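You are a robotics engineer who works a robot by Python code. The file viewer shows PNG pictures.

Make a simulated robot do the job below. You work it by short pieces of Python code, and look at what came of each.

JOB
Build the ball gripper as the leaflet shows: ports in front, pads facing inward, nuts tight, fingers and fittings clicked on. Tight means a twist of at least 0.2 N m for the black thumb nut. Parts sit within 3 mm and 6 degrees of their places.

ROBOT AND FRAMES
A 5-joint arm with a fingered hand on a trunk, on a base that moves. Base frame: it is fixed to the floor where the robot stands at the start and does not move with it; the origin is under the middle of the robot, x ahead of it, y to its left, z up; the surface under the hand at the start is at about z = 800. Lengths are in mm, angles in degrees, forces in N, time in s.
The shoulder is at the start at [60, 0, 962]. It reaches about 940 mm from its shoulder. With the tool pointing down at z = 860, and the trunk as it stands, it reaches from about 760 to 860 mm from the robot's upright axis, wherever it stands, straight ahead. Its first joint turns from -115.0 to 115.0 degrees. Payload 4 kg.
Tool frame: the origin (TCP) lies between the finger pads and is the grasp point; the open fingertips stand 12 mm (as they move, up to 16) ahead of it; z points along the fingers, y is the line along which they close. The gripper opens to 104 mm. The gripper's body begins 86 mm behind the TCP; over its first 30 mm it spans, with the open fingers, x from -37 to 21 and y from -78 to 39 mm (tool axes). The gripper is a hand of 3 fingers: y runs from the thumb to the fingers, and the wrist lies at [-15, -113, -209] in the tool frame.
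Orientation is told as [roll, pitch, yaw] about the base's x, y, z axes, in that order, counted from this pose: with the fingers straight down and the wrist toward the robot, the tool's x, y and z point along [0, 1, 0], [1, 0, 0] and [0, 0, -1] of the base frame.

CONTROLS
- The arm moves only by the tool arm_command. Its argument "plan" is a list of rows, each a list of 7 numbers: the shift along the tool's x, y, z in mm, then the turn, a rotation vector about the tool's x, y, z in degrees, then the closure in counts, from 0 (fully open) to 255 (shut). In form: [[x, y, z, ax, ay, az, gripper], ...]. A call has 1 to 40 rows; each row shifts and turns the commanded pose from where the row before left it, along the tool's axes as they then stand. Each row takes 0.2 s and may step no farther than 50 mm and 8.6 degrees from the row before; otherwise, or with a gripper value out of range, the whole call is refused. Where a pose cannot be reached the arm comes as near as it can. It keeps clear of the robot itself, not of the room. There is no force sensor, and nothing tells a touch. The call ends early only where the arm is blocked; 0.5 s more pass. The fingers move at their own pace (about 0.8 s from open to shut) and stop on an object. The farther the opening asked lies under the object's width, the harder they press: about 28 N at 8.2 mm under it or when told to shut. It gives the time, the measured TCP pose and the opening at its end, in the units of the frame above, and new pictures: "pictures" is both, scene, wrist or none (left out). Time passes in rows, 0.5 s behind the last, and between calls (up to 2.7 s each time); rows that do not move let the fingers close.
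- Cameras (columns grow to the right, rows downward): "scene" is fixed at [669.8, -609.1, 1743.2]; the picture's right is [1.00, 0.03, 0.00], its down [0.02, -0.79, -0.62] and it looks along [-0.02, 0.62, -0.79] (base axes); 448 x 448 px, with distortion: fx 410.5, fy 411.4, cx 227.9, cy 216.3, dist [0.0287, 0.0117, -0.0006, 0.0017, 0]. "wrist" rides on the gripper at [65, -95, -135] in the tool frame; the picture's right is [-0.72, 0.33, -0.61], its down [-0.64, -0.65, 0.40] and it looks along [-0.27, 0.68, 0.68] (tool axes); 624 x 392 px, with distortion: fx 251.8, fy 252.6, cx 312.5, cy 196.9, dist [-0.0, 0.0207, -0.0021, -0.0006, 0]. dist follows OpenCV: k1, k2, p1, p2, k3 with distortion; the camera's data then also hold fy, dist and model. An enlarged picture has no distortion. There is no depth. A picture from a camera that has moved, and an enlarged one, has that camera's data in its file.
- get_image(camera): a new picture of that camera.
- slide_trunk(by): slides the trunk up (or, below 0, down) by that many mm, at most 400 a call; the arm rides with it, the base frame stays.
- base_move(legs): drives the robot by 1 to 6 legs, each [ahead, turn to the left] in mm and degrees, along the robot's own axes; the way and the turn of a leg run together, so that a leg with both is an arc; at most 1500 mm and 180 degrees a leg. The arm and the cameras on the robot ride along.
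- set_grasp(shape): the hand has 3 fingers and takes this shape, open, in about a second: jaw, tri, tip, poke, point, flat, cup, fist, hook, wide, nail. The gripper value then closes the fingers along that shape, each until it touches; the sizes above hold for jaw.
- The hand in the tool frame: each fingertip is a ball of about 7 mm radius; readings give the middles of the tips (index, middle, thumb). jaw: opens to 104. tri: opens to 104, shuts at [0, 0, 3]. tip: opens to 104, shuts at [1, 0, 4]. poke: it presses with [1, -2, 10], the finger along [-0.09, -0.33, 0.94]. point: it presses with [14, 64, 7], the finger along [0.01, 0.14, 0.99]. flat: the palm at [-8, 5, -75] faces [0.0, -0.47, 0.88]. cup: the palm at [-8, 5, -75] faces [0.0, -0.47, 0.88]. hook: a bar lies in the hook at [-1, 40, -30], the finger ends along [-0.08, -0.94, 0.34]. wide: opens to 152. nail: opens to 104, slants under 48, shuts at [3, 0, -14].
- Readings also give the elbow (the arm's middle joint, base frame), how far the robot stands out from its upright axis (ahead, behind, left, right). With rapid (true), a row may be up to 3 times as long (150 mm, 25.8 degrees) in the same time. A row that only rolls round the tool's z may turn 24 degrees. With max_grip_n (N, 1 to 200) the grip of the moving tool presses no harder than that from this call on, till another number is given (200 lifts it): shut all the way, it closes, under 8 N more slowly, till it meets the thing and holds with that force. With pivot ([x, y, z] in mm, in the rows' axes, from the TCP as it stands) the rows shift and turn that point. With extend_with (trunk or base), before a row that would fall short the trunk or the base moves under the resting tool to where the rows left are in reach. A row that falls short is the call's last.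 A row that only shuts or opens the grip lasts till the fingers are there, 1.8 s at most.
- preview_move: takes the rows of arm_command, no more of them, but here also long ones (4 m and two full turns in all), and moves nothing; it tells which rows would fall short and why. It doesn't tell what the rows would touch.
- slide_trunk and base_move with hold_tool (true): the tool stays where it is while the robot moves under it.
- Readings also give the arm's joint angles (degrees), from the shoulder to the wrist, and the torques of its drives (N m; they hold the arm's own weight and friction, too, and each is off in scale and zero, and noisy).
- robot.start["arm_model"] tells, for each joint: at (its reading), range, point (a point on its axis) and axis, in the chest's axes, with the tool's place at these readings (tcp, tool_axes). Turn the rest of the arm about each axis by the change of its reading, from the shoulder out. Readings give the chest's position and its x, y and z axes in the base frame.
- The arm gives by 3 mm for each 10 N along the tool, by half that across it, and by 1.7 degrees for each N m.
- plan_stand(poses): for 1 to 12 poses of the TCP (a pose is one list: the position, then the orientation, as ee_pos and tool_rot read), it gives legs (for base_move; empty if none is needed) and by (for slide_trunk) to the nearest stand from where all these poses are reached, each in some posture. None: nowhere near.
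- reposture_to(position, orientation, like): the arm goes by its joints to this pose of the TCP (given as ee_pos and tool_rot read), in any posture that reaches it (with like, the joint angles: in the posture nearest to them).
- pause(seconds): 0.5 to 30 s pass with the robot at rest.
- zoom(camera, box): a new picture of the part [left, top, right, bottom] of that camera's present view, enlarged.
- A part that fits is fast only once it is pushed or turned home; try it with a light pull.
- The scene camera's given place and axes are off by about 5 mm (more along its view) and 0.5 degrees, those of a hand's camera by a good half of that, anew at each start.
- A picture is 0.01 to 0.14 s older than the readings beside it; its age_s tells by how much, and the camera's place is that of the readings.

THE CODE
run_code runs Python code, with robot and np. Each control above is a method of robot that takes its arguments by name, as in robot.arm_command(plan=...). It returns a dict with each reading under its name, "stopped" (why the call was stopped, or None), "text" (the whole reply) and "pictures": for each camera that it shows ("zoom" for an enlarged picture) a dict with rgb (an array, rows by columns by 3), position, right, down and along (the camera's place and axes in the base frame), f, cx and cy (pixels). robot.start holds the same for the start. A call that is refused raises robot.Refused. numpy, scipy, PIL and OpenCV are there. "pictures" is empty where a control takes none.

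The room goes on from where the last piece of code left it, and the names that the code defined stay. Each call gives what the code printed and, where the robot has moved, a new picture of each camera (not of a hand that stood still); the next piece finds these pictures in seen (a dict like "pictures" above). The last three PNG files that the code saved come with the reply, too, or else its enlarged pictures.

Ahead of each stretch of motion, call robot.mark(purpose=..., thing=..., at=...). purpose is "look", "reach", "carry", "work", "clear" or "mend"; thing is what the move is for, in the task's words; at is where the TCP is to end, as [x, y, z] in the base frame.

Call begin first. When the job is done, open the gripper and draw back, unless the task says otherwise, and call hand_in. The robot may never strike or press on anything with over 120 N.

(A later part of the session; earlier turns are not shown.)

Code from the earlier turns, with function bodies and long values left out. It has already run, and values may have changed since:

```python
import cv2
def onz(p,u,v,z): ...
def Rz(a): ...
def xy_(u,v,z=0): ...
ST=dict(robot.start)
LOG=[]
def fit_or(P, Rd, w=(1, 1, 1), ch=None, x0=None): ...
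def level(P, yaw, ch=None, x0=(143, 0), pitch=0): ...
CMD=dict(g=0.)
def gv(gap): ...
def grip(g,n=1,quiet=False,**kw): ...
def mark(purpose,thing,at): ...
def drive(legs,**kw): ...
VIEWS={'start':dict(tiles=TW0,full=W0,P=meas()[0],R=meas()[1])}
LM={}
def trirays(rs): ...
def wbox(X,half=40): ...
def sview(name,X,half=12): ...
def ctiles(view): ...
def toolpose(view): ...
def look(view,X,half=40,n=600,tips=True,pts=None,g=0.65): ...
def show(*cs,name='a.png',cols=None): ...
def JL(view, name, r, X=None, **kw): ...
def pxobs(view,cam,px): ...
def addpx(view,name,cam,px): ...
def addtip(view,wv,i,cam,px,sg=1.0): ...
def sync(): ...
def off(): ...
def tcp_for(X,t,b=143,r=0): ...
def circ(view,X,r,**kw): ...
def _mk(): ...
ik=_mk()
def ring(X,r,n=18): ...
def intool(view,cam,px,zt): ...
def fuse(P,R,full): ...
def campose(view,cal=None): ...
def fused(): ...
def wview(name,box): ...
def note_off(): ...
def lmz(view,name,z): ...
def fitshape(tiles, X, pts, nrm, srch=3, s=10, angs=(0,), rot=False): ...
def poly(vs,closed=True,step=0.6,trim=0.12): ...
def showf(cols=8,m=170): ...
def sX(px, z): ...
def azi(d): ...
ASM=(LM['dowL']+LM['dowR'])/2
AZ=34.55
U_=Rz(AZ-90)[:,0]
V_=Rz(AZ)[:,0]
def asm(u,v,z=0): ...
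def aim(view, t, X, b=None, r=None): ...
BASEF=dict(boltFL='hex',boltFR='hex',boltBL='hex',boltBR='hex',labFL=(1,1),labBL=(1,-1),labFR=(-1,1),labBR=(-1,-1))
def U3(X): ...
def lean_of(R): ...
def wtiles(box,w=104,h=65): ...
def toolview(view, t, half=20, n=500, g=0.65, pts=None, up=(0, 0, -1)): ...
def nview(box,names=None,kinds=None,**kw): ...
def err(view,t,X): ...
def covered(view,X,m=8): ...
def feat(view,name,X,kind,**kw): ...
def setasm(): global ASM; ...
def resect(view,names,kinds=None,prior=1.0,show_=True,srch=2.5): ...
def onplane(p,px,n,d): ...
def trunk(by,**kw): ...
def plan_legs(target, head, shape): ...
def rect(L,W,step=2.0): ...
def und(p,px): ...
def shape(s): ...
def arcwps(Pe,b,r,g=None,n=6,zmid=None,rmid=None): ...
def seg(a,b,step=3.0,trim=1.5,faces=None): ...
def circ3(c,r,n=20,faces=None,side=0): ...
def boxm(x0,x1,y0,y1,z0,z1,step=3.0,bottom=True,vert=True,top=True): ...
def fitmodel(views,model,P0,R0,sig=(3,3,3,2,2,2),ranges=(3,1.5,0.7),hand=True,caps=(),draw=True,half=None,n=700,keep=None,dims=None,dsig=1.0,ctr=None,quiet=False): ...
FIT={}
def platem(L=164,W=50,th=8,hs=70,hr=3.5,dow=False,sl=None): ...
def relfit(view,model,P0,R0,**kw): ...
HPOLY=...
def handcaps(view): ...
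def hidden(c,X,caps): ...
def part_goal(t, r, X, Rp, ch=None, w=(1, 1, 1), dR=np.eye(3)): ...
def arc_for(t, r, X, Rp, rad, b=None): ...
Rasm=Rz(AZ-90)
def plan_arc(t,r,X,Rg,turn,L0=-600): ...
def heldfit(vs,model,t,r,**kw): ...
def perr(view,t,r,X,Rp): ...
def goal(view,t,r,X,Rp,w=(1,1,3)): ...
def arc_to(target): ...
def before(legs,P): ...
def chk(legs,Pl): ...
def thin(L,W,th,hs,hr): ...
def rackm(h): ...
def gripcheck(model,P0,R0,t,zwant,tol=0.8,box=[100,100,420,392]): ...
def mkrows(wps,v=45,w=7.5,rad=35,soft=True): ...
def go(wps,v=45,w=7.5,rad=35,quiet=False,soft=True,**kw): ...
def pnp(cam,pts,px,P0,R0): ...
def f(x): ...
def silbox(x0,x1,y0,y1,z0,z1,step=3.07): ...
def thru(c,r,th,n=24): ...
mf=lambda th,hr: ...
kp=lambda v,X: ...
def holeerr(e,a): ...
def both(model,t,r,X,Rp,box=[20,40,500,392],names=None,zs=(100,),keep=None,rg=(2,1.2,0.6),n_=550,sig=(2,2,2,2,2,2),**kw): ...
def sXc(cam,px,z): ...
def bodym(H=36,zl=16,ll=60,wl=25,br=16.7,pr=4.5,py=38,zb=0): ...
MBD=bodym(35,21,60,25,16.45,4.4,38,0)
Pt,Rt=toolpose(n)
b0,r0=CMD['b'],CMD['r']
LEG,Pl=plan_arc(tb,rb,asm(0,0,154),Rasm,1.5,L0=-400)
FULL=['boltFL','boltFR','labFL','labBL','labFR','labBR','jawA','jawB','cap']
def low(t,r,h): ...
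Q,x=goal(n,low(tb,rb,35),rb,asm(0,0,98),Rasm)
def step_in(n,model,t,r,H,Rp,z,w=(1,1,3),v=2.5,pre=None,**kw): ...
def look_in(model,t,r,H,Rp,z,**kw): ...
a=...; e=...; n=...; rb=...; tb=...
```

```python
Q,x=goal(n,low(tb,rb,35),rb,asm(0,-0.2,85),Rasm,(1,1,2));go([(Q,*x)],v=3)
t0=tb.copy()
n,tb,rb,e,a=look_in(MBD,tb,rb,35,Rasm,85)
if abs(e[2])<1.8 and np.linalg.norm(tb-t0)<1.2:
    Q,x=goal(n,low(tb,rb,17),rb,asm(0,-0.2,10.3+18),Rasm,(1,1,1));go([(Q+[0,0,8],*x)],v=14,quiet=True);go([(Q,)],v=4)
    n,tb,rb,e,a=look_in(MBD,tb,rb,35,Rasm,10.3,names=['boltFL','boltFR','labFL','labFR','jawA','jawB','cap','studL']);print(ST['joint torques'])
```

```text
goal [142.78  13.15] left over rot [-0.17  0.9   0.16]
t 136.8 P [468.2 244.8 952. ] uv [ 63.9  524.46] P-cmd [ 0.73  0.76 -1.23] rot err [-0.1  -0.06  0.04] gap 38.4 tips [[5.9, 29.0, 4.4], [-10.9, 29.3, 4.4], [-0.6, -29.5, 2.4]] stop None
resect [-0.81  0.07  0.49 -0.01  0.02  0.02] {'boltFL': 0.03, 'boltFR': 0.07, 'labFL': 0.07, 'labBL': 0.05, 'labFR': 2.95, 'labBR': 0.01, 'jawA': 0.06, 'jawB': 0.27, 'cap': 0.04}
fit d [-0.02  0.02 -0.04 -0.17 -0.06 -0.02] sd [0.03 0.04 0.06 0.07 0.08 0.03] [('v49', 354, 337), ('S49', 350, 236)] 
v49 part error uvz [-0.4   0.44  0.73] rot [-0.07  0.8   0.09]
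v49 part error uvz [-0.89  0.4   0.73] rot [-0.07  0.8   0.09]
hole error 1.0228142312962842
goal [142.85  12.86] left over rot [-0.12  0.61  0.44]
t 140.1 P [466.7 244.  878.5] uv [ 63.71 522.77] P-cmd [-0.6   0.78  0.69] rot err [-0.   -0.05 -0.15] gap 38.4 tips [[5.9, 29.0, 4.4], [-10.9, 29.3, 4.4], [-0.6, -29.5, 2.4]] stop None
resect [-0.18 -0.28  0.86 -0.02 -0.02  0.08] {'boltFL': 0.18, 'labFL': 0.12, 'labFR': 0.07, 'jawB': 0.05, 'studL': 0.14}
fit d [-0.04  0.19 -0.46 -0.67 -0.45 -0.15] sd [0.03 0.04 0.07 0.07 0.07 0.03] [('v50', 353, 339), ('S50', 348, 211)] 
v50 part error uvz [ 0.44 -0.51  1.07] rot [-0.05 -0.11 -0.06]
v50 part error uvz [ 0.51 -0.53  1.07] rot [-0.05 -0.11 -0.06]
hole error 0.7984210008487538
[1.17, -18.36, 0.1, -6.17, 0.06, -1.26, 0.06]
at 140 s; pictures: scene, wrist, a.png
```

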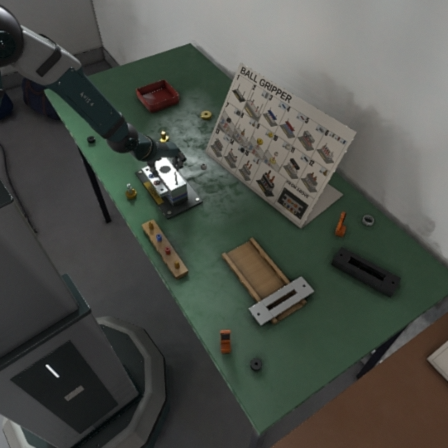

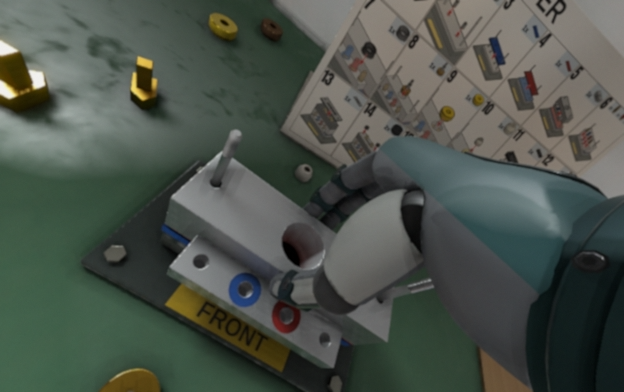

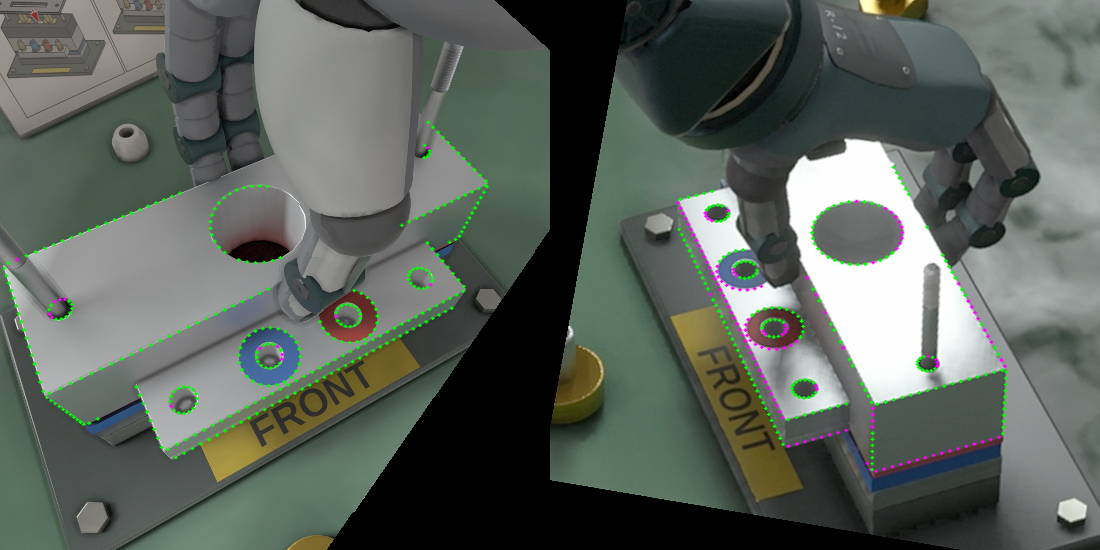

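```python
go([(CMD['P']-[0,0,1.2],)],quiet=True)
mark('clear','body',CMD['P']+[0,0,85])
grip(gv(66),quiet=True)
go([(CMD['P']+[0,0,85],)],v=35)
n=nview([10,40,480,392],['boltFL','boltFR','labFL','labFR','jawA','jawB','cap','studL']);sview('S51',[asm(-90,0,50),asm(90,0,0),asm(90,-60,0),asm(-90,-60,0)],8)
PB,RB=fitmodel([n,'S51'],MBD,asm(0,0,46),Rasm,sig=(1,1,1,.2,.2,.5),ranges=(1.5,0.7),n=500);print(Rasm.T@(PB-ASM),azi(RB[:,0])-AZ+90)
cs=[look('S',xy_(u_,402,825),28,380,tips=False) for u_ in (183,233,283,333)];show(*cs,name='b.png')
```

```text
t 144.1 P [467.2 244.9 961.3] uv [ 63.25 523.69] P-cmd [-0.1   1.68 -0.31] rot err [ 0.02  0.09 -0.03] gap 68.1 tips [[6.3, 40.0, 4.3], [-10.7, 40.7, 4.1], [-0.2, -41.7, 2.3]] stop None
resect [ 0.5   0.21  0.18 -0.04 -0.05  0.01] {'boltFL': 0.06, 'boltFR': 0.01, 'labFL': 0.12, 'labFR': 0.07, 'jawA': 0.16, 'jawB': 0.2, 'cap': 0.05, 'studL': 0.27}
fit d [ 0.27 -0.32  0.32 -0.17  0.09 -0.15] sd [0.03 0.04 0.06 0.06 0.07 0.03] [('v51', 377, 359), ('S51', 460, 279)] 
[ 0.42  0.05 46.32] -0.15053235332925397
at 144 s; pictures: scene, wrist, a.png, b.png
```

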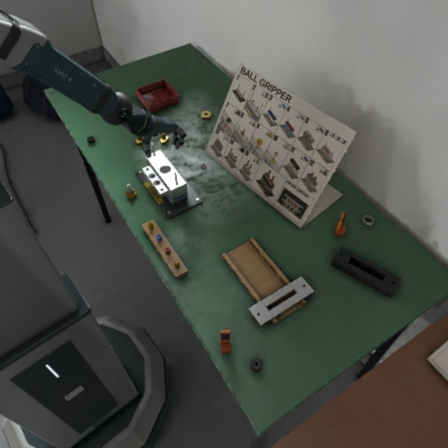

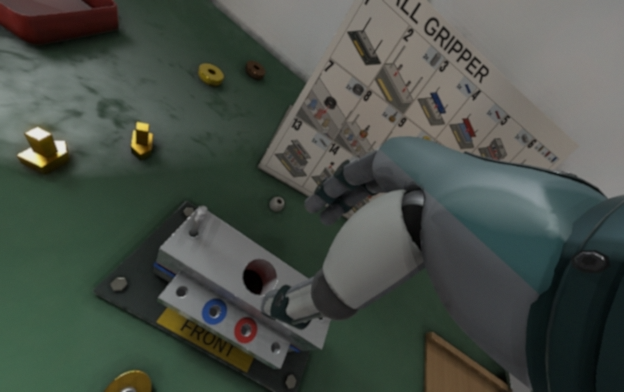

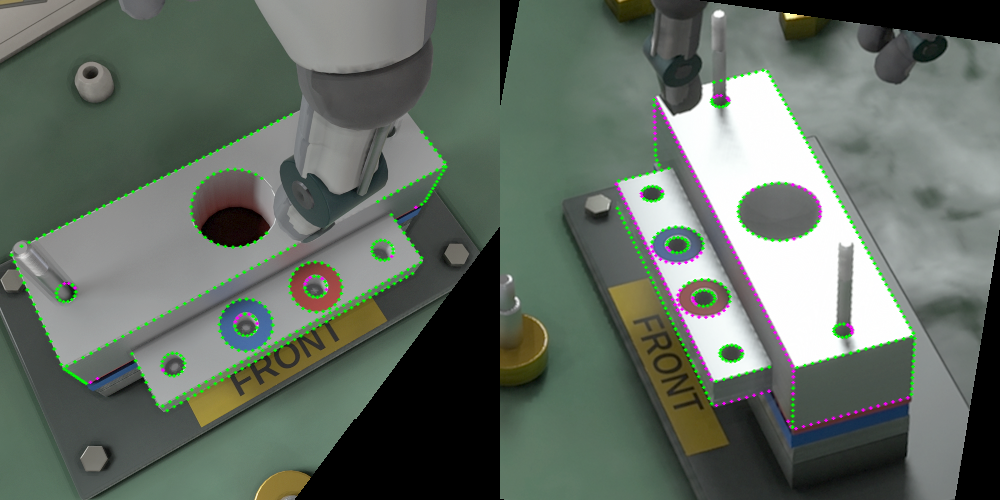

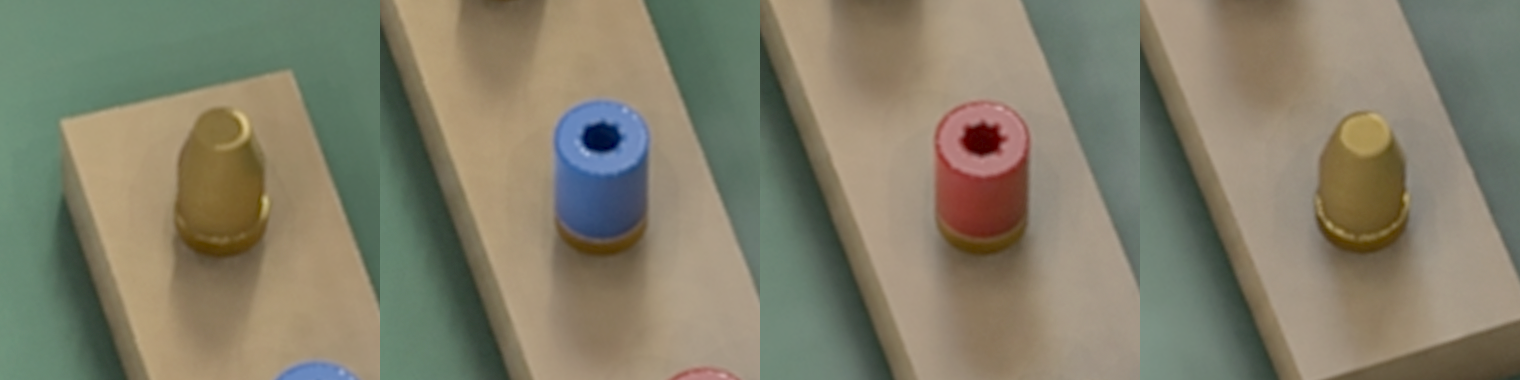

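```python
for k,x_ in (('pL',-48),('pB',-16),('pR',16),('pRR',48)):LM[k]=PB+RB@[x_,-38,-21]
LM['bore']=PB.copy();LM['hL']=PB+RB@[-70,0,0];LM['hR']=PB+RB@[70,0,0]
BASEF.update(pB=10.5,pR=10.5,pL=4.4,pRR=4.4,bore=16.45)
FT={'sil2':onz(cs[3],226,134,838),'red':onz(cs[2],221,139,836),'blue':onz(cs[1],222,138,836),'sil1':onz(cs[0],221,128,838)}
for k,v in FT.items():print(k,U3(v))
LEG=arc_to((580,5));Pl,ch2=before(LEG,FT['sil2']*[1,1,0]+[0,0,925])
brF=level(LM['pRR'],AZ+76,ch2,x0=(135,-40));print(LEG,brF,U3(Pl));chk(LEG,Pl)
for k in ('pRR','pL'):q,R,ok=ik(LM[k]+[0,0,15],*brF,ch2);print(k,q,ok,azi(R[:,1])-AZ,lean_of(R))
for k in ('sil2','sil1'):q,R,ok=ik(FT[k]-[0,0,10],*brF,ch2);print(k,q,ok,azi(R[:,1])-AZ)
print(ik(Pl,*brF))
mark('reach','silencer fitting',FT['sil2']-[0,0,9])
shape('tip')
go([((CMD['P']+Pl)/2+[0,0,25],(CMD['b']+brF[0])/2,(CMD['r']+brF[1])/2,gv(60)),(Pl,*brF,gv(24))],v=40,rad=40,soft=False)
drive(LEG)
n=nview([60,60,460,392]);sview('S52',[FT['sil2'],FT['sil1']],10)
a=look(n,xy_(290,402,825),85,800,tips=False);show(a)
```

```text
sil2 [333.5  407.48 838.  ]
red [283.07 406.82 836.  ]
blue [233.17 406.92 836.  ]
sil1 [183.09 406.76 838.  ]
[[-344.0344132095823, -20.466057411410336]] [134.02 -43.29] [-132.87  322.06  925.  ]
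max v chest 198.0 column 194.0
hand [(19, 369), (175, 398), (334, 407)]
end [580.   5.] heading 75.4 shoulder [521.94  20.14]
pRR [ 32.59  43.76 105.52 -15.27 -43.29] True 76.00001403608427 -29.543302594508198
pL [ 26.72  51.29  89.2   -6.47 -43.29] True 81.86634691616055 -29.543302594508198
sil2 [ 47.69  39.14 139.94 -45.06 -43.29] True 60.89814372559188
sil1 [ 32.68  42.68 125.01 -33.67 -43.29] True 75.90526269701896
(array([ 47.69,  18.64, 143.84, -28.47, -43.29]), array([[-0.78, -0.44,  0.44],
       [-0.38,  0.9 ,  0.22],
       [-0.49, -0.  , -0.87]]), True)
t 148.9 P [189.4 292.5 923.7] uv [-133.5   321.88] P-cmd [-0.5   0.41 -1.3 ] rot err [-0.15  0.09  0.01] gap 24.1 tips [[0.5, 18.8, 4.1], [-8.5, -3.7, -47.4], [0.2, -19.7, 3.2]] stop None
base [588.93   1.34] 1133.1 heading 74.7
t 151.3 P [533.2 -54.1 924.1] uv [346.95 408.48] P-cmd [0. 0. 0.] rot err [-0.04  0.1  -0.  ] gap 24.0 tips [[0.5, 18.8, 4.1], [-8.5, -3.7, -47.4], [0.2, -19.7, 3.2]] stop None
at 151 s; pictures: scene, wrist, a.png
```

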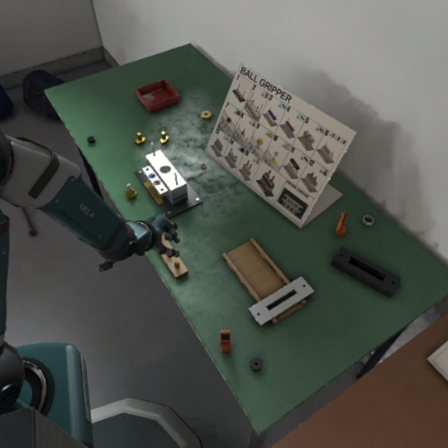

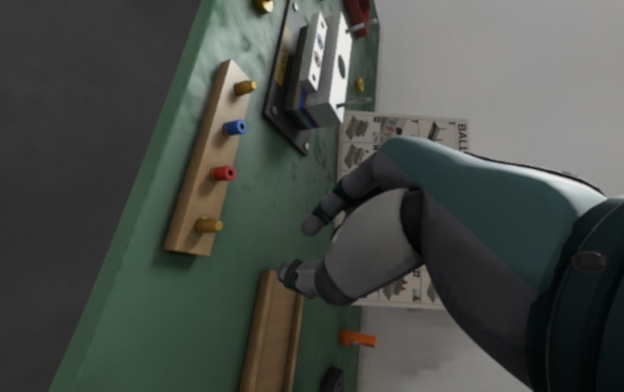

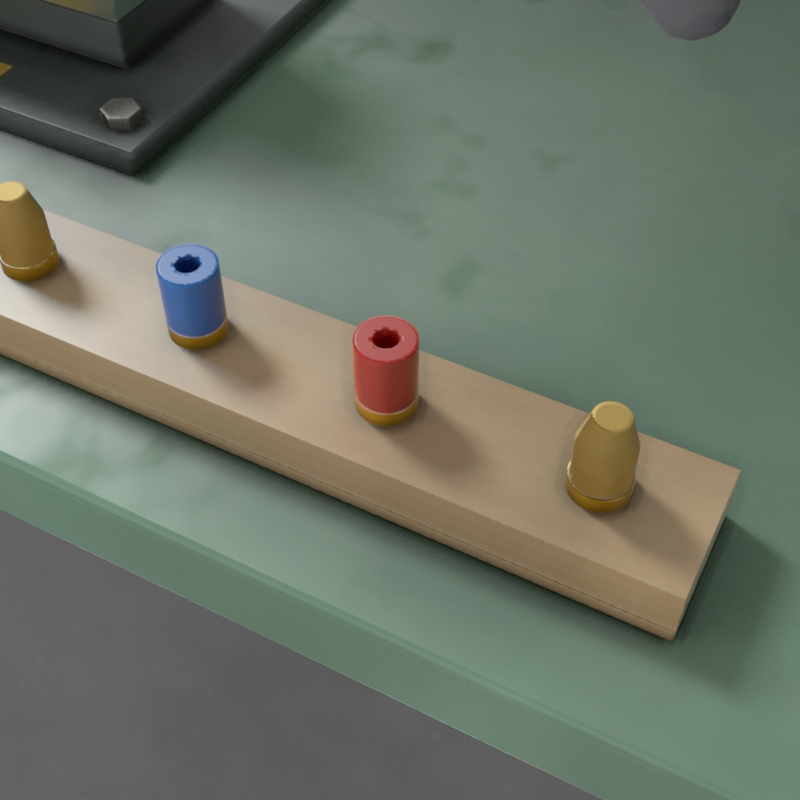

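```python
def lathe(views,P,R,segs,circs,step=1.0):
    m=[];vw=[]
    for v in views:
        c=R.T@(campose(v)[0]-P);hd=np.hypot(c[0],c[1]);a0=np.arctan2(c[1],c[0])
        for (r0,z0,r1,z1) in segs:
            k=(r1-r0)/(z1-z0);ph=np.arccos(np.clip((r0+k*(c[2]-z0))/hd,-1,1))
            for s in(-1,1):
                e=np.array([np.cos(a0+s*ph),np.sin(a0+s*ph),0]);a=r0*e+[0,0,z0];b=r1*e+[0,0,z1];d=(b-a)/np.linalg.norm(b-a)
                for t in np.linspace(0.1,0.9,max(3,int(round(abs(z1-z0)/step+0.013)))):m.append((a+(b-a)*t,d,None));vw.append(v)
        for (r,z,mode) in circs:
            nn=int(14+2*round(r+0.013))
            rng={'all':np.arange(nn)*360/nn,'near':np.linspace(-75,75,nn//2),'far':np.linspace(105,255,nn//2)}[mode]
            for t in a0+np.radians(rng):
                e=np.array([np.cos(t),np.sin(t),0]);m.append((r*e+[0,0,z],np.array([-e[1],e[0],0]),None));vw.append(v)
    return m,np.array(vw)
def fitlathe(views,prof,P,R=np.eye(3),dims=None,keep=None,sig=(2,2,2,0.05,0.05,0.01),**kw):
    pf=prof if dims is not None else (lambda:prof)
    m,vw=lathe(views,P,R,*pf(*(dims or [])))
    kp=lambda v,X:(vw==v)&(True if keep is None else keep(v,X))
    return fitmodel(views,m if dims is None else (lambda *d:lathe(views,P,R,*pf(*d))[0]),P,R,dims=dims,keep=kp,sig=sig,**kw)
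def fitp(r=7,H=21,rc=7,hc=3):return [(r,hc+0.5,r,H-0.5)],[(r-0.1,H-0.3,'all'),(rc,0.3,'near'),(r,hc,'near')]
def silp(r=6.5,H=23,h1=15,rt=4,rc=7,hc=3):return [(r,hc+0.5,r,h1),(r,h1,rt+0.1,H)],[(rt,H,'all'),(rc,0.3,'near')]
resect(n,['boltFR','pB','pR','bore','labFR','boltFL'],show_=False)
ims=[];FP={}
for k in ('sil2','red','blue','sil1'):
    s=k[0]=='s';X=FT[k]*[1,1,0]+[0,0,815.3]
    FP[k]=fitlathe([n,'S'],silp if s else fitp,X,dims=[6.5,23,15,4,7,3] if s else [7,21,7,3],hand=False,ranges=(2.5,1.2,0.6),n=300)[0];ims+=FIT['ims'];print(k,U3(FP[k]))
show(*ims,cols=4)
```

```text
resect [ 0.13  0.5  -0.   -0.01 -0.03  0.01] {'boltFR': 0.02, 'bore': 0.29, 'labFR': 0.43}
fit d [-0.34 -1.09  1.36  0.    0.    0.  ] sd [0.05 0.08 0.37 0.05 0.05 0.01] [('v52', 76, 67), ('S', 73, 66)] [ 6.38 22.67 14.33  3.93  6.61  3.  ]
sil2 [334.2  406.58 816.66]
fit d [ 0.43 -1.05  1.75 -0.   -0.   -0.  ] sd [0.04 0.09 0.32 0.05 0.05 0.01] [('v52', 90, 86), ('S', 90, 72)] [ 6.85 20.74  6.82  3.56]
red [284.18 406.58 817.05]
fit d [ 0.27 -1.14  1.68 -0.   -0.   -0.  ] sd [0.04 0.12 0.31 0.05 0.05 0.01] [('v52', 90, 86), ('S', 89, 73)] [ 6.84 20.84  6.77  3.71]
blue [234.26 406.49 816.98]
fit d [ 0.44 -1.53  1.51  0.    0.    0.  ] sd [0.04 0.17 0.3  0.05 0.05 0.01] [('v52', 76, 73), ('S', 76, 48)] [ 6.36 22.72 14.86  3.73  6.46  3.  ]
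sil1 [184.59 406.25 816.81]
at 151 s; pictures: a.png
```

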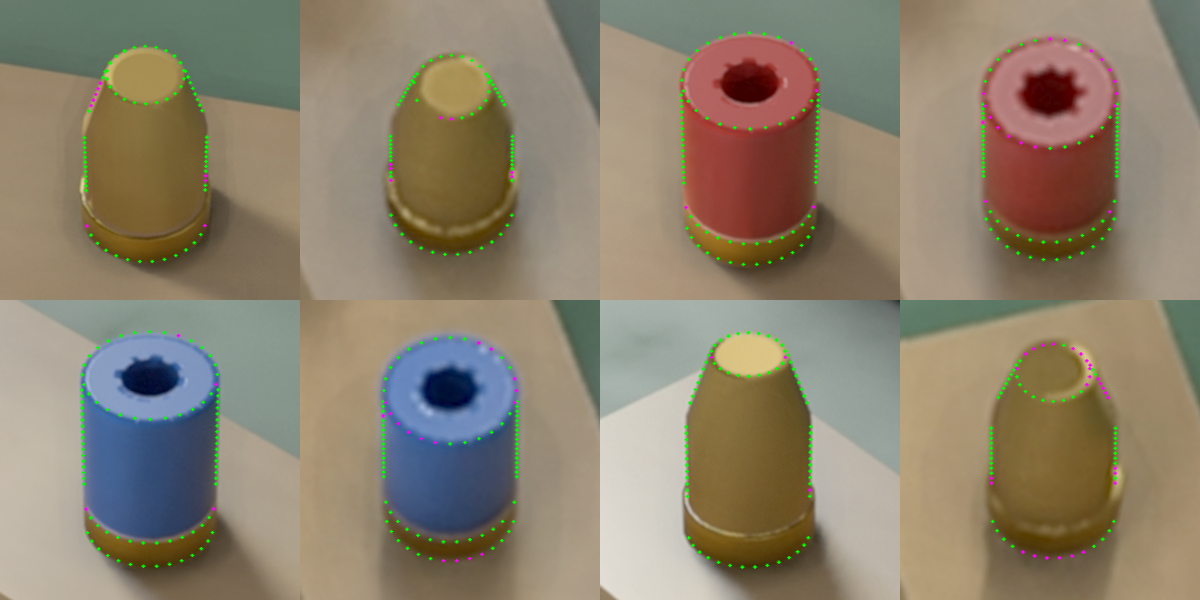

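```python
SIL=silp(6.4,22.7,14.5,3.9,6.7,3);FITG=fitp(6.85,20.8,6.8,3.6)
brF=level(LM['pRR'],AZ+76,x0=(135,-40))
TIP=np.array([0.2,-0.6,3.2])
def handcaps(view):
    P,R=toolpose(view);t=VIEWS[view]['tips'];C=[]
    C+=[(t[2]+[0,-2,-1],t[2]+[0,-5,-8],7.6),(t[2]+[0,-8,-16],t[2]+[0,-8,-17],10.5),(t[2]+[0,-8,-17],np.array([1,t[2][1]*0.6-24,-52.]),10.5)]
    if view[0]=='S':C+=[(np.array([2,-40,-55.]),np.array([0,-50,-105.]),20),(np.array([-8,30,-85.]),np.array([-10,-50,-135.]),32),(np.array([-15,-70,-150.]),np.array([-15,-113,-209.]),48)]
    for i,xm in((0,13),(1,-12)):
        if t[i][2]>-20:
            k=np.array([(t[i][0]+xm)/2,t[i][1]*0.6+30,-36]);C+=[(k,np.array([xm,48,-78.]),12)]
            if view[0]=='S':C+=[(t[i]+[0,2,-1],k,9)]
            else:C+=[(t[i]+[0,9,-8],k,8)]
        else:C+=[(t[i],np.array([-11,20,-38.]),11),(np.array([-11,20,-38.]),np.array([xm,48,-78.]),12)]
    out=[(P+R@a,P+R@b,r) for a,b,r in C]
    if view[0]!='S':out.append(('poly',view,0))
    return out
def hidden(c,X,caps):
    h=np.zeros(len(X),bool);d=X-c;L=np.linalg.norm(d,axis=1);d=d/L[:,None]
    for a,b,r in caps:
        if isinstance(a,str):
            cc,A=campose(b);e=(X-cc)@A;uv=e[:,:2]/e[:,2:]*252+[312.5,196.9];h|=np.array([cv2.pointPolygonTest(HPOLY,(float(u),float(v)),False)>0 for u,v in uv]);continue
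        for t in np.linspace(0,1,12):
            q=a+(b-a)*t-c;s=d@q;h|=(np.linalg.norm(q-s[:,None]*d,axis=1)<r)&(s<L+r*0.3)
    return h
SMALL=[245,190,349,300]
def hframe(R):
    y=R[:,1]*[1,1,0];y/=np.linalg.norm(y);return np.c_[np.cross([0,0,1],y),y,[0,0,1]]
def centre_check(prof,X,hg,t=None,box=None,**kw):
    t=TIP if t is None else t
    n=nview(box or SMALL);P,R=toolpose(n);Xm,_=fitlathe([n],prof,X,sig=(1.5,1.5,0.5,.01,.01,.01),ranges=(2.5,1.2,0.6),**dict(dict(n=450,half=24),**kw))
    e=Xm+[0,0,hg]-(P+R@t);print('part minus pinch (left, ahead, up)',hframe(R).T@e);return n,Xm,e,hframe(R).T@e
X=FP['sil2'];Q=aim(n,TIP,X+[0,0,11],*brF);mark('reach','silencer fitting',Q)
go([(Q+[0,0,35],*brF,gv(21)),(Q,)],v=25,rad=20)
n,Xm,e,eh=centre_check(SIL,X,11)
```

```text
t 153.8 P [522.6 -45.4 830. ] uv [333.77 404.68] P-cmd [-1.65 -0.3  -0.54] rot err [-0.01  0.06 -0.05] gap 23.0 tips [[0.3, 17.3, 4.4], [-8.5, -3.7, -47.4], [-0.7, -19.6, 2.9]] stop None
fit d [-0.84 -0.23 -0.36  0.   -0.    0.  ] sd [0.45 0.43 0.33 0.01 0.01 0.01] [('v53', 73, 60)] 
part minus pinch (left, ahead, up) [-0.3  -0.09  0.39]
at 154 s; pictures: scene, wrist, a.png
```

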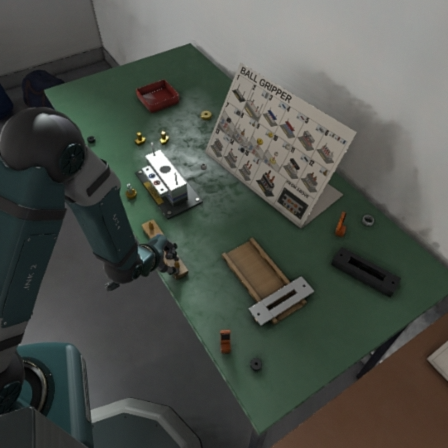

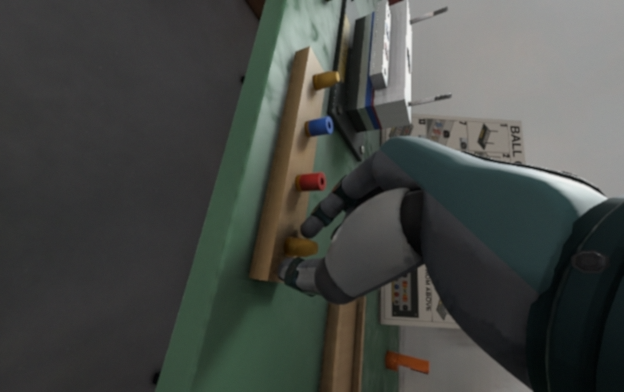

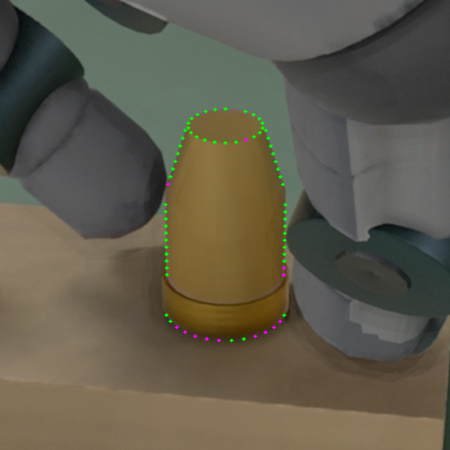

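```python
def held_lathe(vs,prof,t,r,**kw):
    Pt,Rt=toolpose(vs[0]);P,R=fitlathe(vs,prof,Pt+Rt@t,Rt@r,**kw);return Rt.T@(P-Pt),Rt.T@R
def close_round(prof,X,gap,force,**kw):
    grip(gv(gap),quiet=True,max_grip_n=force);grip(255)
    n=nview(SMALL);P,R=toolpose(n);Xm,Rm=fitlathe([n],prof,X,sig=(1.5,1.5,0.5,1,1,.01),ranges=(2,1.2,0.6),**dict(dict(n=450,half=24),**kw))
    return n,R.T@(Xm-P),R.T@Rm
n,tf,rf=close_round(SIL,Xm,15,20,draw=False)
port=LM['pRR'];Pt=tcp_for(port+[0,0,17],tf,*brF)
mark('carry','silencer fitting',Pt-[0,0,17])
P0=CMD['P'].copy()
go([(P0+[0,0,18],)],v=7,quiet=True)
go([(P0+[0,0,60],),(Pt-40*V_+30*U_+[0,0,25],),(Pt+[0,0,15],),(Pt,)],v=40,rad=30)
PORTN=['boltFL','boltFR','labFL','labFR','labBL','labBR','pB','pR','bore','studL']
n=nview([130,20,420,392]);sview('S55',[port,port+[0,0,40]],14)
a=look(n,port+[0,0,20],75,750,tips=False,pts=ring(port,4.4));b=look('S55',port+[0,0,20],35,500,tips=False,pts=ring(port,4.4),g=0.8);show(a,b)
```

```text
t 156.0 P [522.6 -45.3 830. ] uv [333.69 404.74] P-cmd [-1.65 -0.2  -0.54] rot err [-0.01  0.06 -0.05] gap 9.7 tips [[2.4, 3.3, 1.0], [-8.1, -2.5, -57.3], [-3.7, -3.6, -1.0]] stop None
fit d [ 0.94 -0.05  0.16 -0.13  0.1  -0.  ] sd [0.52 0.49 0.44 0.93 0.95 0.01] [('v54', 30, 24)] 
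t 160.0 P [456.6 183.2 891.1] uv [108.06 479.97] P-cmd [-1.69  0.44 -0.06] rot err [-0.04 -0.17  0.24] gap 0.1 tips [[1.8, 5.2, 4.4], [-8.1, -2.1, -58.0], [-0.7, -4.7, 2.2]] stop None
at 160 s; pictures: scene, wrist, a.png
```

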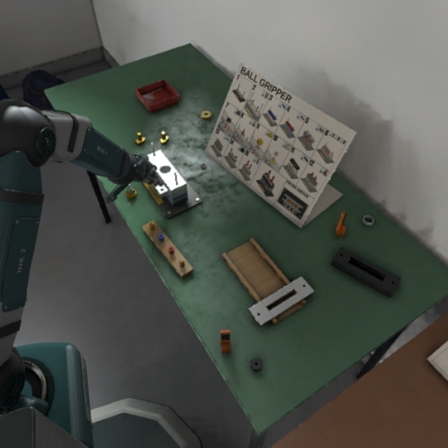

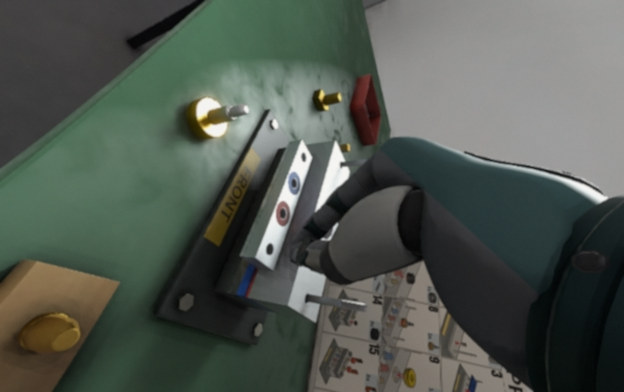

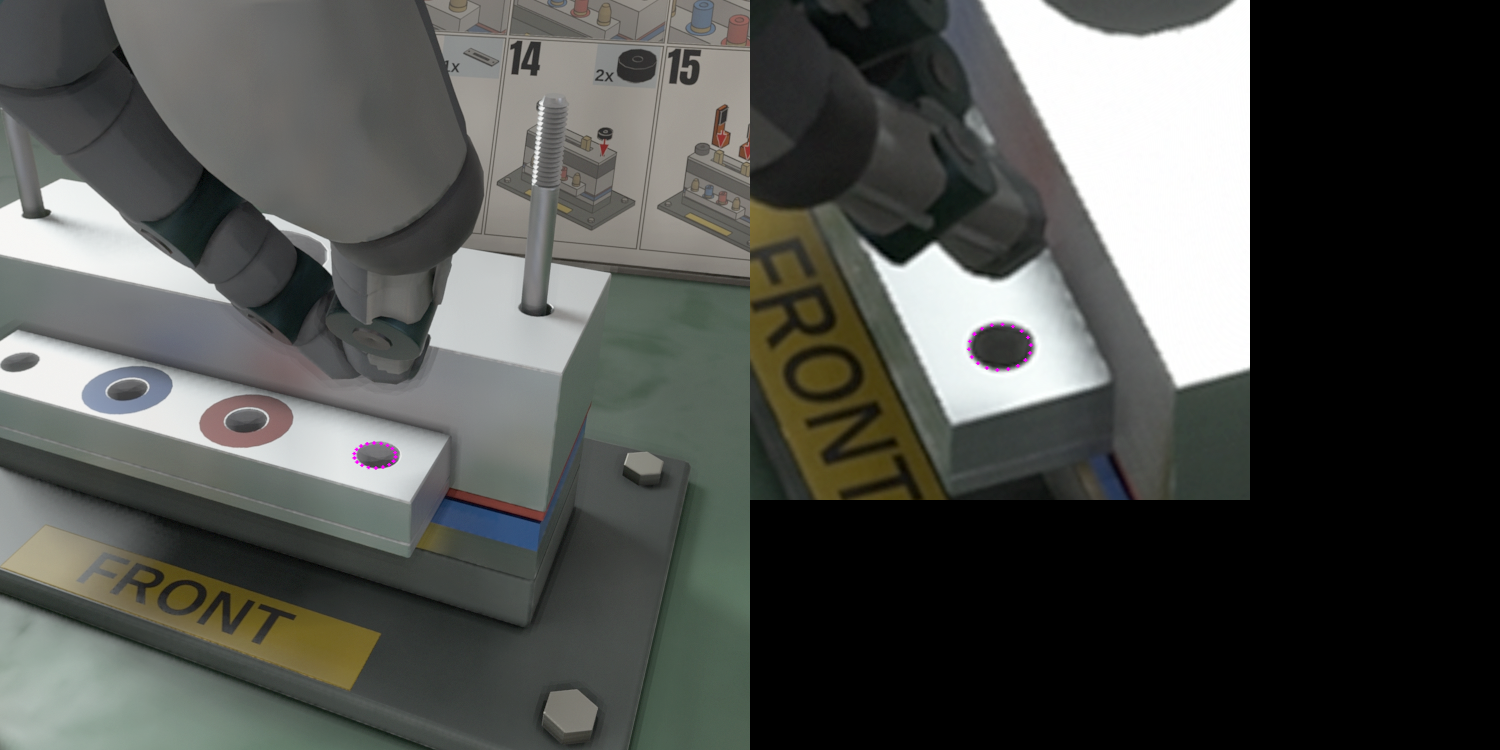

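```python
a=look('v54',FP['sil2']+[0,0,11],30,520,tips=True,pts=np.r_[ring(FP['sil2'],7),ring(FP['sil2']+[0,0,23],4)])
sview('S56',[FT['sil2']+40*V_+30*U_,FT['sil1']],14)
b=look('S56',xy_(270,412,825),105,700,tips=False,pts=np.array(list(FP.values())));show(a,b)
for L in LOG[-5:]:print(L['clock'],L['finger_gap'],L['fingertips'],L['joint torques'])
```

```text
153.8 23.0 [[0.3, 17.3, 4.4], [-8.5, -3.7, -47.4], [-0.7, -19.6, 2.9]] [0.73, -13.37, 0.1, -1.58, 0.02, -0.72, 0.03]
155.1 14.7 [[1.2, 12.4, 3.1], [-8.4, -2.7, -54.2], [0.0, -11.8, 1.8]] [0.48, -13.52, 0.21, -1.91, 0.04, -0.62, 0.05]
156.0 9.7 [[2.4, 3.3, 1.0], [-8.1, -2.5, -57.3], [-3.7, -3.6, -1.0]] [0.24, -12.96, 0.24, -2.17, 0.03, -0.69, 0.02]
157.4 0.1 [[1.8, 5.2, 4.4], [-8.6, -3.4, -56.1], [-0.7, -4.7, 2.2]] [0.12, -12.81, 0.03, -1.96, 0.07, -0.69, 0.04]
160.0 0.1 [[1.8, 5.2, 4.4], [-8.1, -2.1, -58.0], [-0.7, -4.7, 2.2]] [0.35, -17.77, 0.21, -5.04, 0.07, -0.81, -0.06]
at 160 s; pictures: a.png
```

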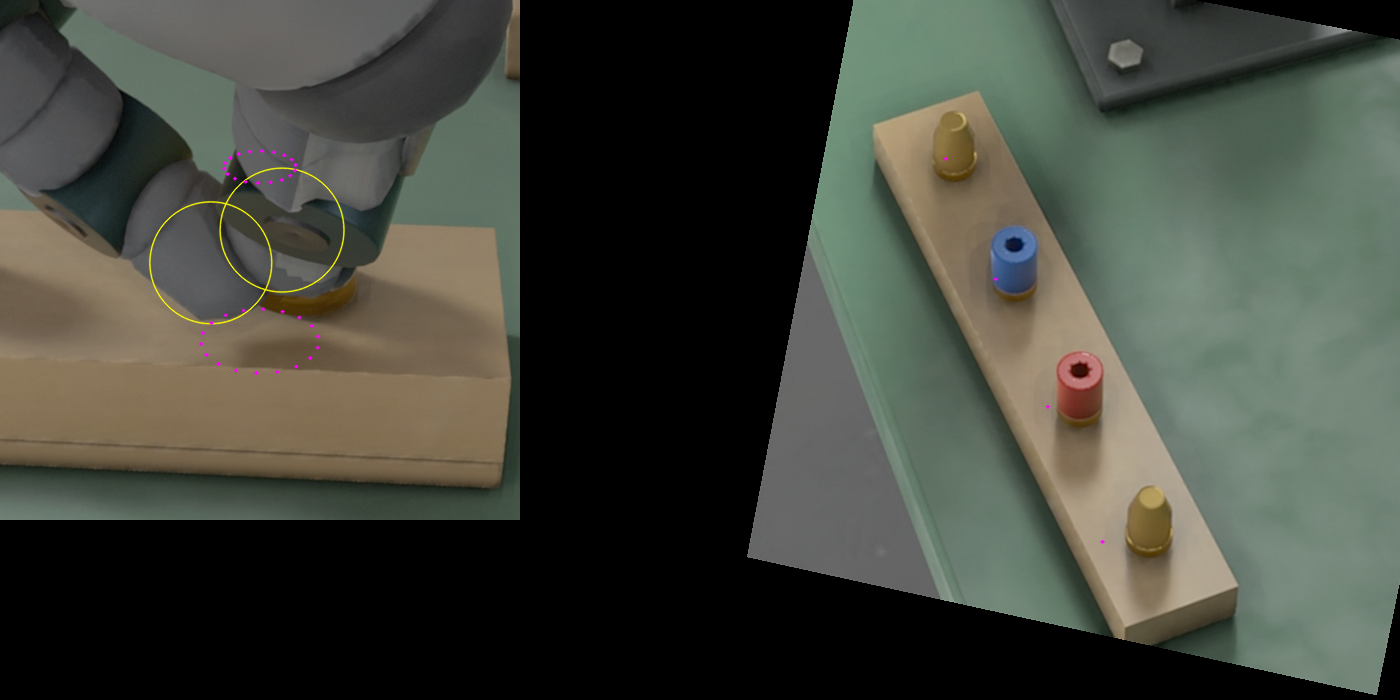

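```python
for k,px in (('sil2',(452,499)),('red',(380,369)),('blue',(314,243)),('sil1',(253,121))):
    s=k[0]=='s';X=onz(b,*px,816.8+(22.7 if s else 20.8));X[2]=816.8
    FP[k]=fitlathe(['S56'],SIL if s else FITG,X,sig=(2,2,.01,.01,.01,.01),hand=False,ranges=(1.5,0.7),draw=False)[0];print(k,U3(FP[k]))
brF=level(LM['pRR'],AZ+70,x0=(135,-40));print(brF,lean_of(ik(LM['pRR'],*brF)[1]))
def deep(br,d,t=None):
    R=ik(CMD['P'],*br)[1];return (TIP if t is None else t)+R.T@hframe(R)[:,0]*d*np.sign(br[1])*-1
TF=deep(brF,1.4);print(TF)
X=FP['sil2'];Q=tcp_for(X+[0,0,11],TF,*brF)+[1,0.3,0.5];mark('mend','silencer fitting',Q)
P0=CMD['P'].copy()
go([(P0-35*V_+35*U_+[0,0,10],None,None,gv(10)),(Q+[0,0,55],*brF,gv(21)),(Q,)],v=40,rad=30)
n,Xm,e,eh=centre_check(SIL,X,11,TF)
```

```text
fit d [-0.75  0.61 -0.    0.    0.   -0.  ] sd [0.06 0.09 0.01 0.01 0.01 0.01] [('S56', 73, 65)] 
sil2 [337.74 419.64 816.8 ]
fit d [-0.1  -0.03 -0.   -0.    0.   -0.  ] sd [0.06 0.08 0.01 0.01 0.01 0.01] [('S56', 87, 75)] 
red [287.85 415.37 816.8 ]
fit d [-0.13 -0.21  0.    0.   -0.    0.  ] sd [0.06 0.09 0.01 0.01 0.01 0.01] [('S56', 88, 78)] 
blue [237.83 411.33 816.8 ]
fit d [-0.27  0.26 -0.    0.    0.   -0.  ] sd [0.07 0.11 0.01 0.01 0.01 0.01] [('S56', 74, 63)] 
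sil1 [188.17 407.95 816.8 ]
[137.38 -35.05] -22.880282087112402
[ 1.49 -0.6   2.66]
t 162.6 P [539.2 -40.6 830.5] uv [339.23 421.08] P-cmd [ 0.67 -1.3  -0.83] rot err [-0.3  -0.01  0.16] gap 19.8 tips [[0.3, 15.8, 3.6], [-9.2, -3.7, -47.0], [0.6, -17.9, 3.1]] stop None
fit d [-1.57 -0.56 -0.42  0.   -0.    0.  ] sd [0.44 0.36 0.37 0.01 0.01 0.01] [('v56', 74, 68)] 
part minus pinch (left, ahead, up) [ 1.63  0.2  -0.38]
at 163 s; pictures: scene, wrist, a.png
```

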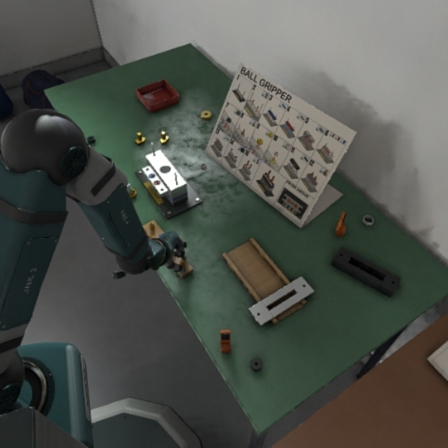

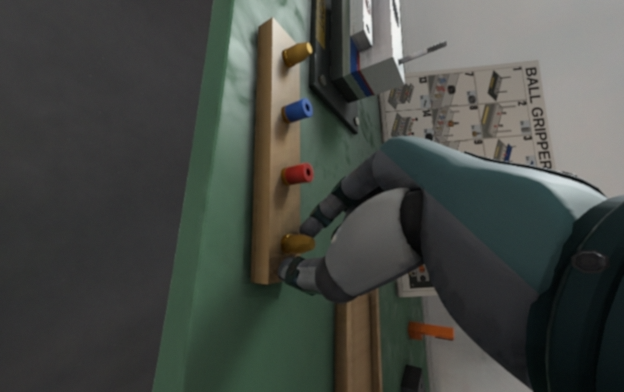

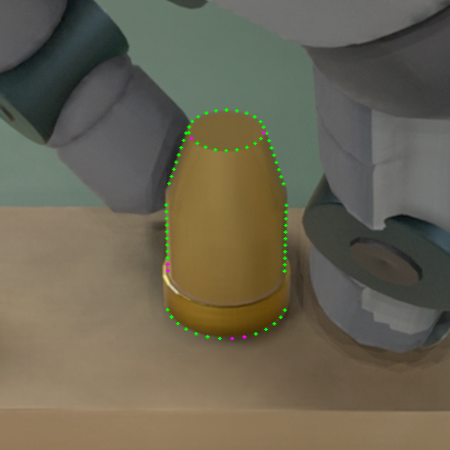

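```python
sview('S57',[X,X+[0,0,40]],14)
VIEWS[n]['tiles']=wtiles([245,20,349,300])
fitmodel([n],sum([[(m[0]+FP[k]-X,m[1],None) for m in lathe([n],FP[k],np.eye(3),*(SIL if k[0]=='s' else FITG))[0]] for k in FP],[]),X,np.eye(3),sig=(2,2,2,.05,.05,.05),draw=False,ranges=(2.5,1.2,0.6))
b=look('S57',X+[0,0,14],28,600,tips=True,pts=np.r_[ring(X,6.7),ring(X+[0,0,22.7],3.9)],g=0.6);show(b)
```

```text
fit d [-1.12 -0.26 -0.56  0.02  0.01  0.02] sd [0.08 0.11 0.1  0.04 0.04 0.04] [('v56', 324, 281)]
at 163 s; pictures: a.png
```

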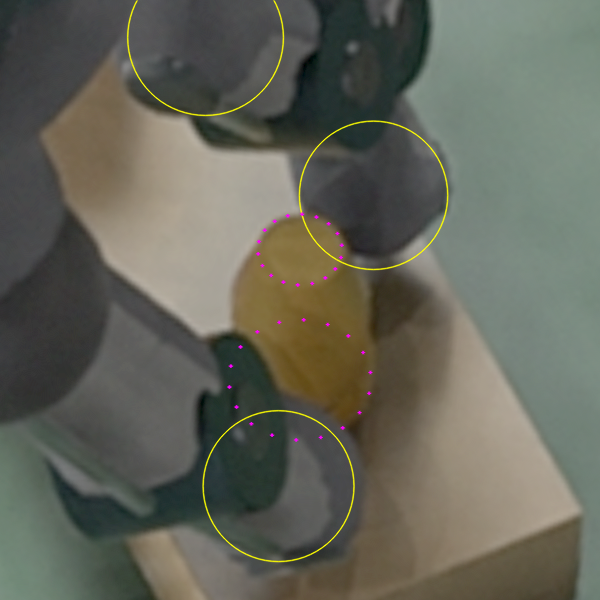

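```python
go([(CMD['P']+e*[1,1,0]*0.95,)],v=3,quiet=True)
def pinchcheck(prof,X,hg):
    n=nview(SMALL);sn='S'+n[1:];sview(sn,[X,X+[0,0,30]],12);P,R=toolpose(n)
    Xm,Rm=fitlathe([n],prof,X,sig=(1.2,1.2,0.5,1,1,.01),ranges=(2,1.2,0.6),n=420,half=24);im=FIT['ims'][0]
    show(im,look(sn,X+[0,0,hg],26,420,tips=True,pts=ring(X,6.7),g=0.6));return n,R.T@(Xm-P),R.T@Rm
grip(255,max_grip_n=9)
n,tf,rf=pinchcheck(SIL,Xm,11);print(tf+rf@[0,0,11])
```

```text
t 164.4 P [536.6 -38.2 830.7] uv [335.78 420.3 ] P-cmd [-0.39  0.87 -0.63] rot err [-0.2   0.09 -0.04] gap 10.1 tips [[1.5, 10.8, 4.1], [-9.6, -3.1, -51.8], [0.0, -12.5, 2.9]] stop None
fit d [ 0.45  0.33  0.13 -0.94 -0.53  0.  ] sd [0.41 0.37 0.41 0.7  0.65 0.01] [('v57', 44, 42)] 
[ 1.39 -1.63  2.85]
at 164 s; pictures: scene, wrist, a.png
```

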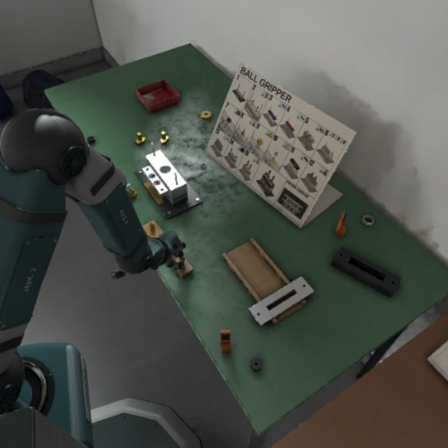

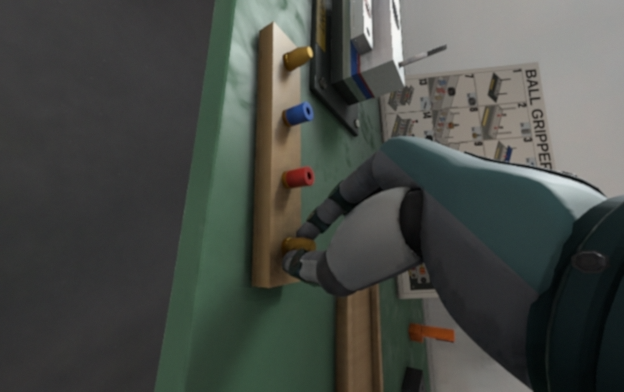

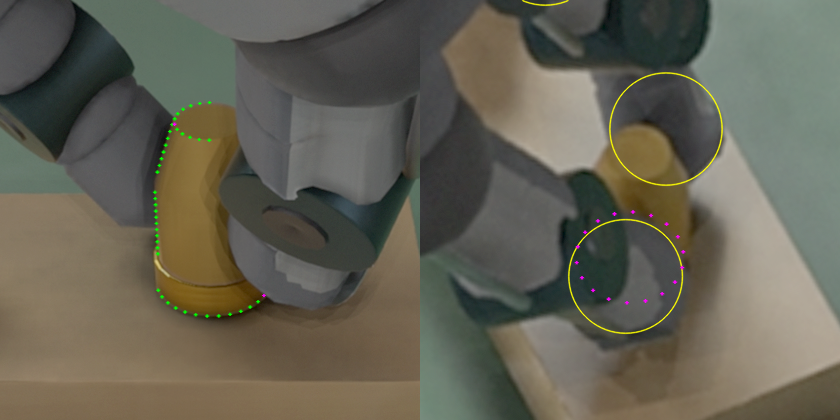

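```python
def tipgap():t=np.array(ST['fingertips']);return t[0][1]-t[2][1]
def carry_fit(port,tf,thing,hover=16):
    Pt=tcp_for(port+[0,0,hover],tf,CMD['b'],CMD['r']);mark('carry',thing,Pt-[0,0,hover])
    P0=CMD['P'].copy();go([(P0+[0,0,16],)],v=7,quiet=True)
    assert tipgap()>19,ST['fingertips']
    go([(P0+[0,0,55],),(Pt-45*V_+25*U_+[0,0,22],),(Pt+[0,0,14],),(Pt,)],v=40,rad=28)
carry_fit(port,tf,'silencer fitting')
n=nview([130,100,420,392],['boltFR','labFR','labBR','pB','pR','pRR','pL','bore']);sn='S'+n[1:];sview(sn,[port,port+[0,0,40]],14)
P,R=toolpose(n);Xf=P+R@tf;pts_=np.r_[ring(port,4.4),ring(Xf,6.7),ring(Xf-[0,0,9],4)]
a=look(n,port+[0,0,18],26,550,tips=False,pts=pts_);b=look(sn,port+[0,0,18],26,550,tips=False,pts=pts_,g=0.8);show(a,b)
```

```text
t 168.2 P [460.9 185.3 891.5] uv [108.77 484.7 ] P-cmd [0.19 0.71 0.57] rot err [-0.09 -0.04  0.18] gap 10.0 tips [[1.0, 9.9, 3.6], [-8.9, -2.2, -58.9], [0.7, -12.4, 2.3]] stop None
resect [ 0.11  0.54 -0.36 -0.   -0.04  0.03] {'boltFR': 0.12, 'labFR': 0.22, 'labBR': 0.11, 'pB': 0.14, 'pR': 0.12, 'pRR': 0.03, 'pL': 0.03, 'bore': 0.11}
at 168 s; pictures: scene, wrist, a.png
```

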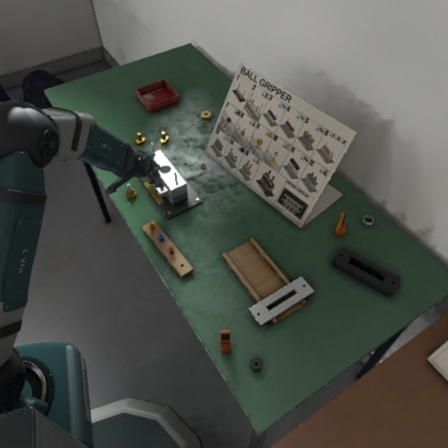

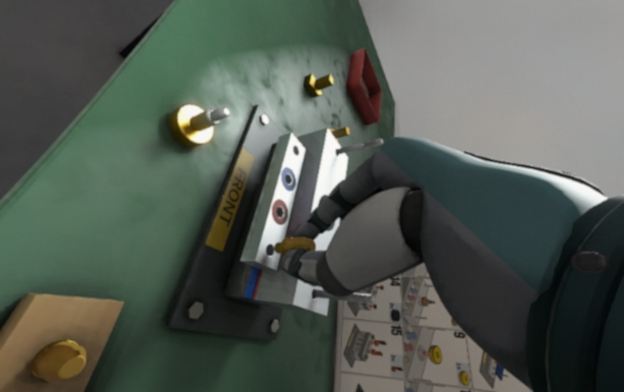

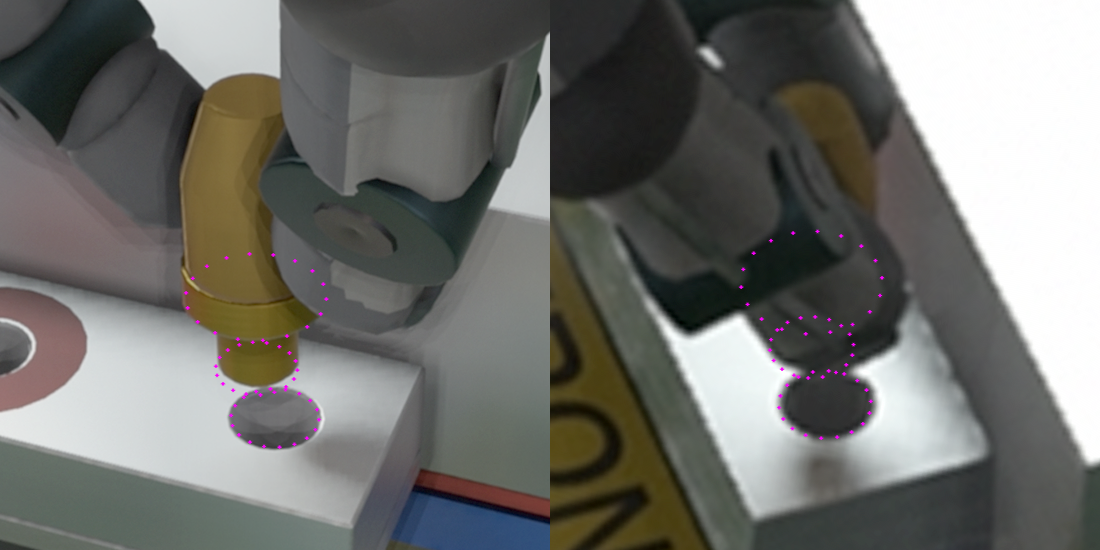

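```python
def withstem(p,rs=3.9,ls=8):return p[0]+[(rs,-ls+0.6,rs,-4.2)],p[1]+[(rs-0.3,-ls,'near')]
SILs=withstem(SIL);FITs=withstem(FITG)
def skeep(v,X):return np.ones(len(X),bool) if v[0]!='S' else X[:,2]>13
def fitheld(n,prof,t,r,**kw):
    return held_lathe([n,'S'+n[1:]],prof,t,r,keep=skeep,**dict(dict(sig=(1,1,1,2,2,.01),ranges=(1.5,0.9,0.5),n=450,half=24,hand=False,caps=()),**kw))
def thumbcaps(n):
    P,R=toolpose(n);t=VIEWS[n]['tips'][2];return [(P+R@(t+[0,-2,-1]),P+R@(t+[0,-5,-8]),7.6),(P+R@(t+[0,-8,-16]),P+R@(t+[0,-8,-17]),10.3),(P+R@(t+[0,-8,-17]),P+R@[1,t[1]*0.6-24,-52.],9.5)]
tf,rf=fitheld(n,lambda rs,ls:withstem(SIL,rs,ls),tf,rf,dims=[3.9,8],dsig=0.5,caps=thumbcaps(n))
P,R=toolpose(n);print('axis',Rasm.T@R@rf[:,2]);err(n,tf+rf@[0,0,-8],port);
```

```text
fit d [ 0.04  0.15 -0.44 -0.81 -0.18 -0.  ] sd [0.16 0.23 0.17 0.63 0.48 0.01] [('v58', 62, 60), ('S58', 24, 21)] [3.92 7.92]
axis [-0.03 -0.    1.  ]
v58 error u,v,z [-1.5  -0.62  7.16]
at 168 s; pictures: a.png
```

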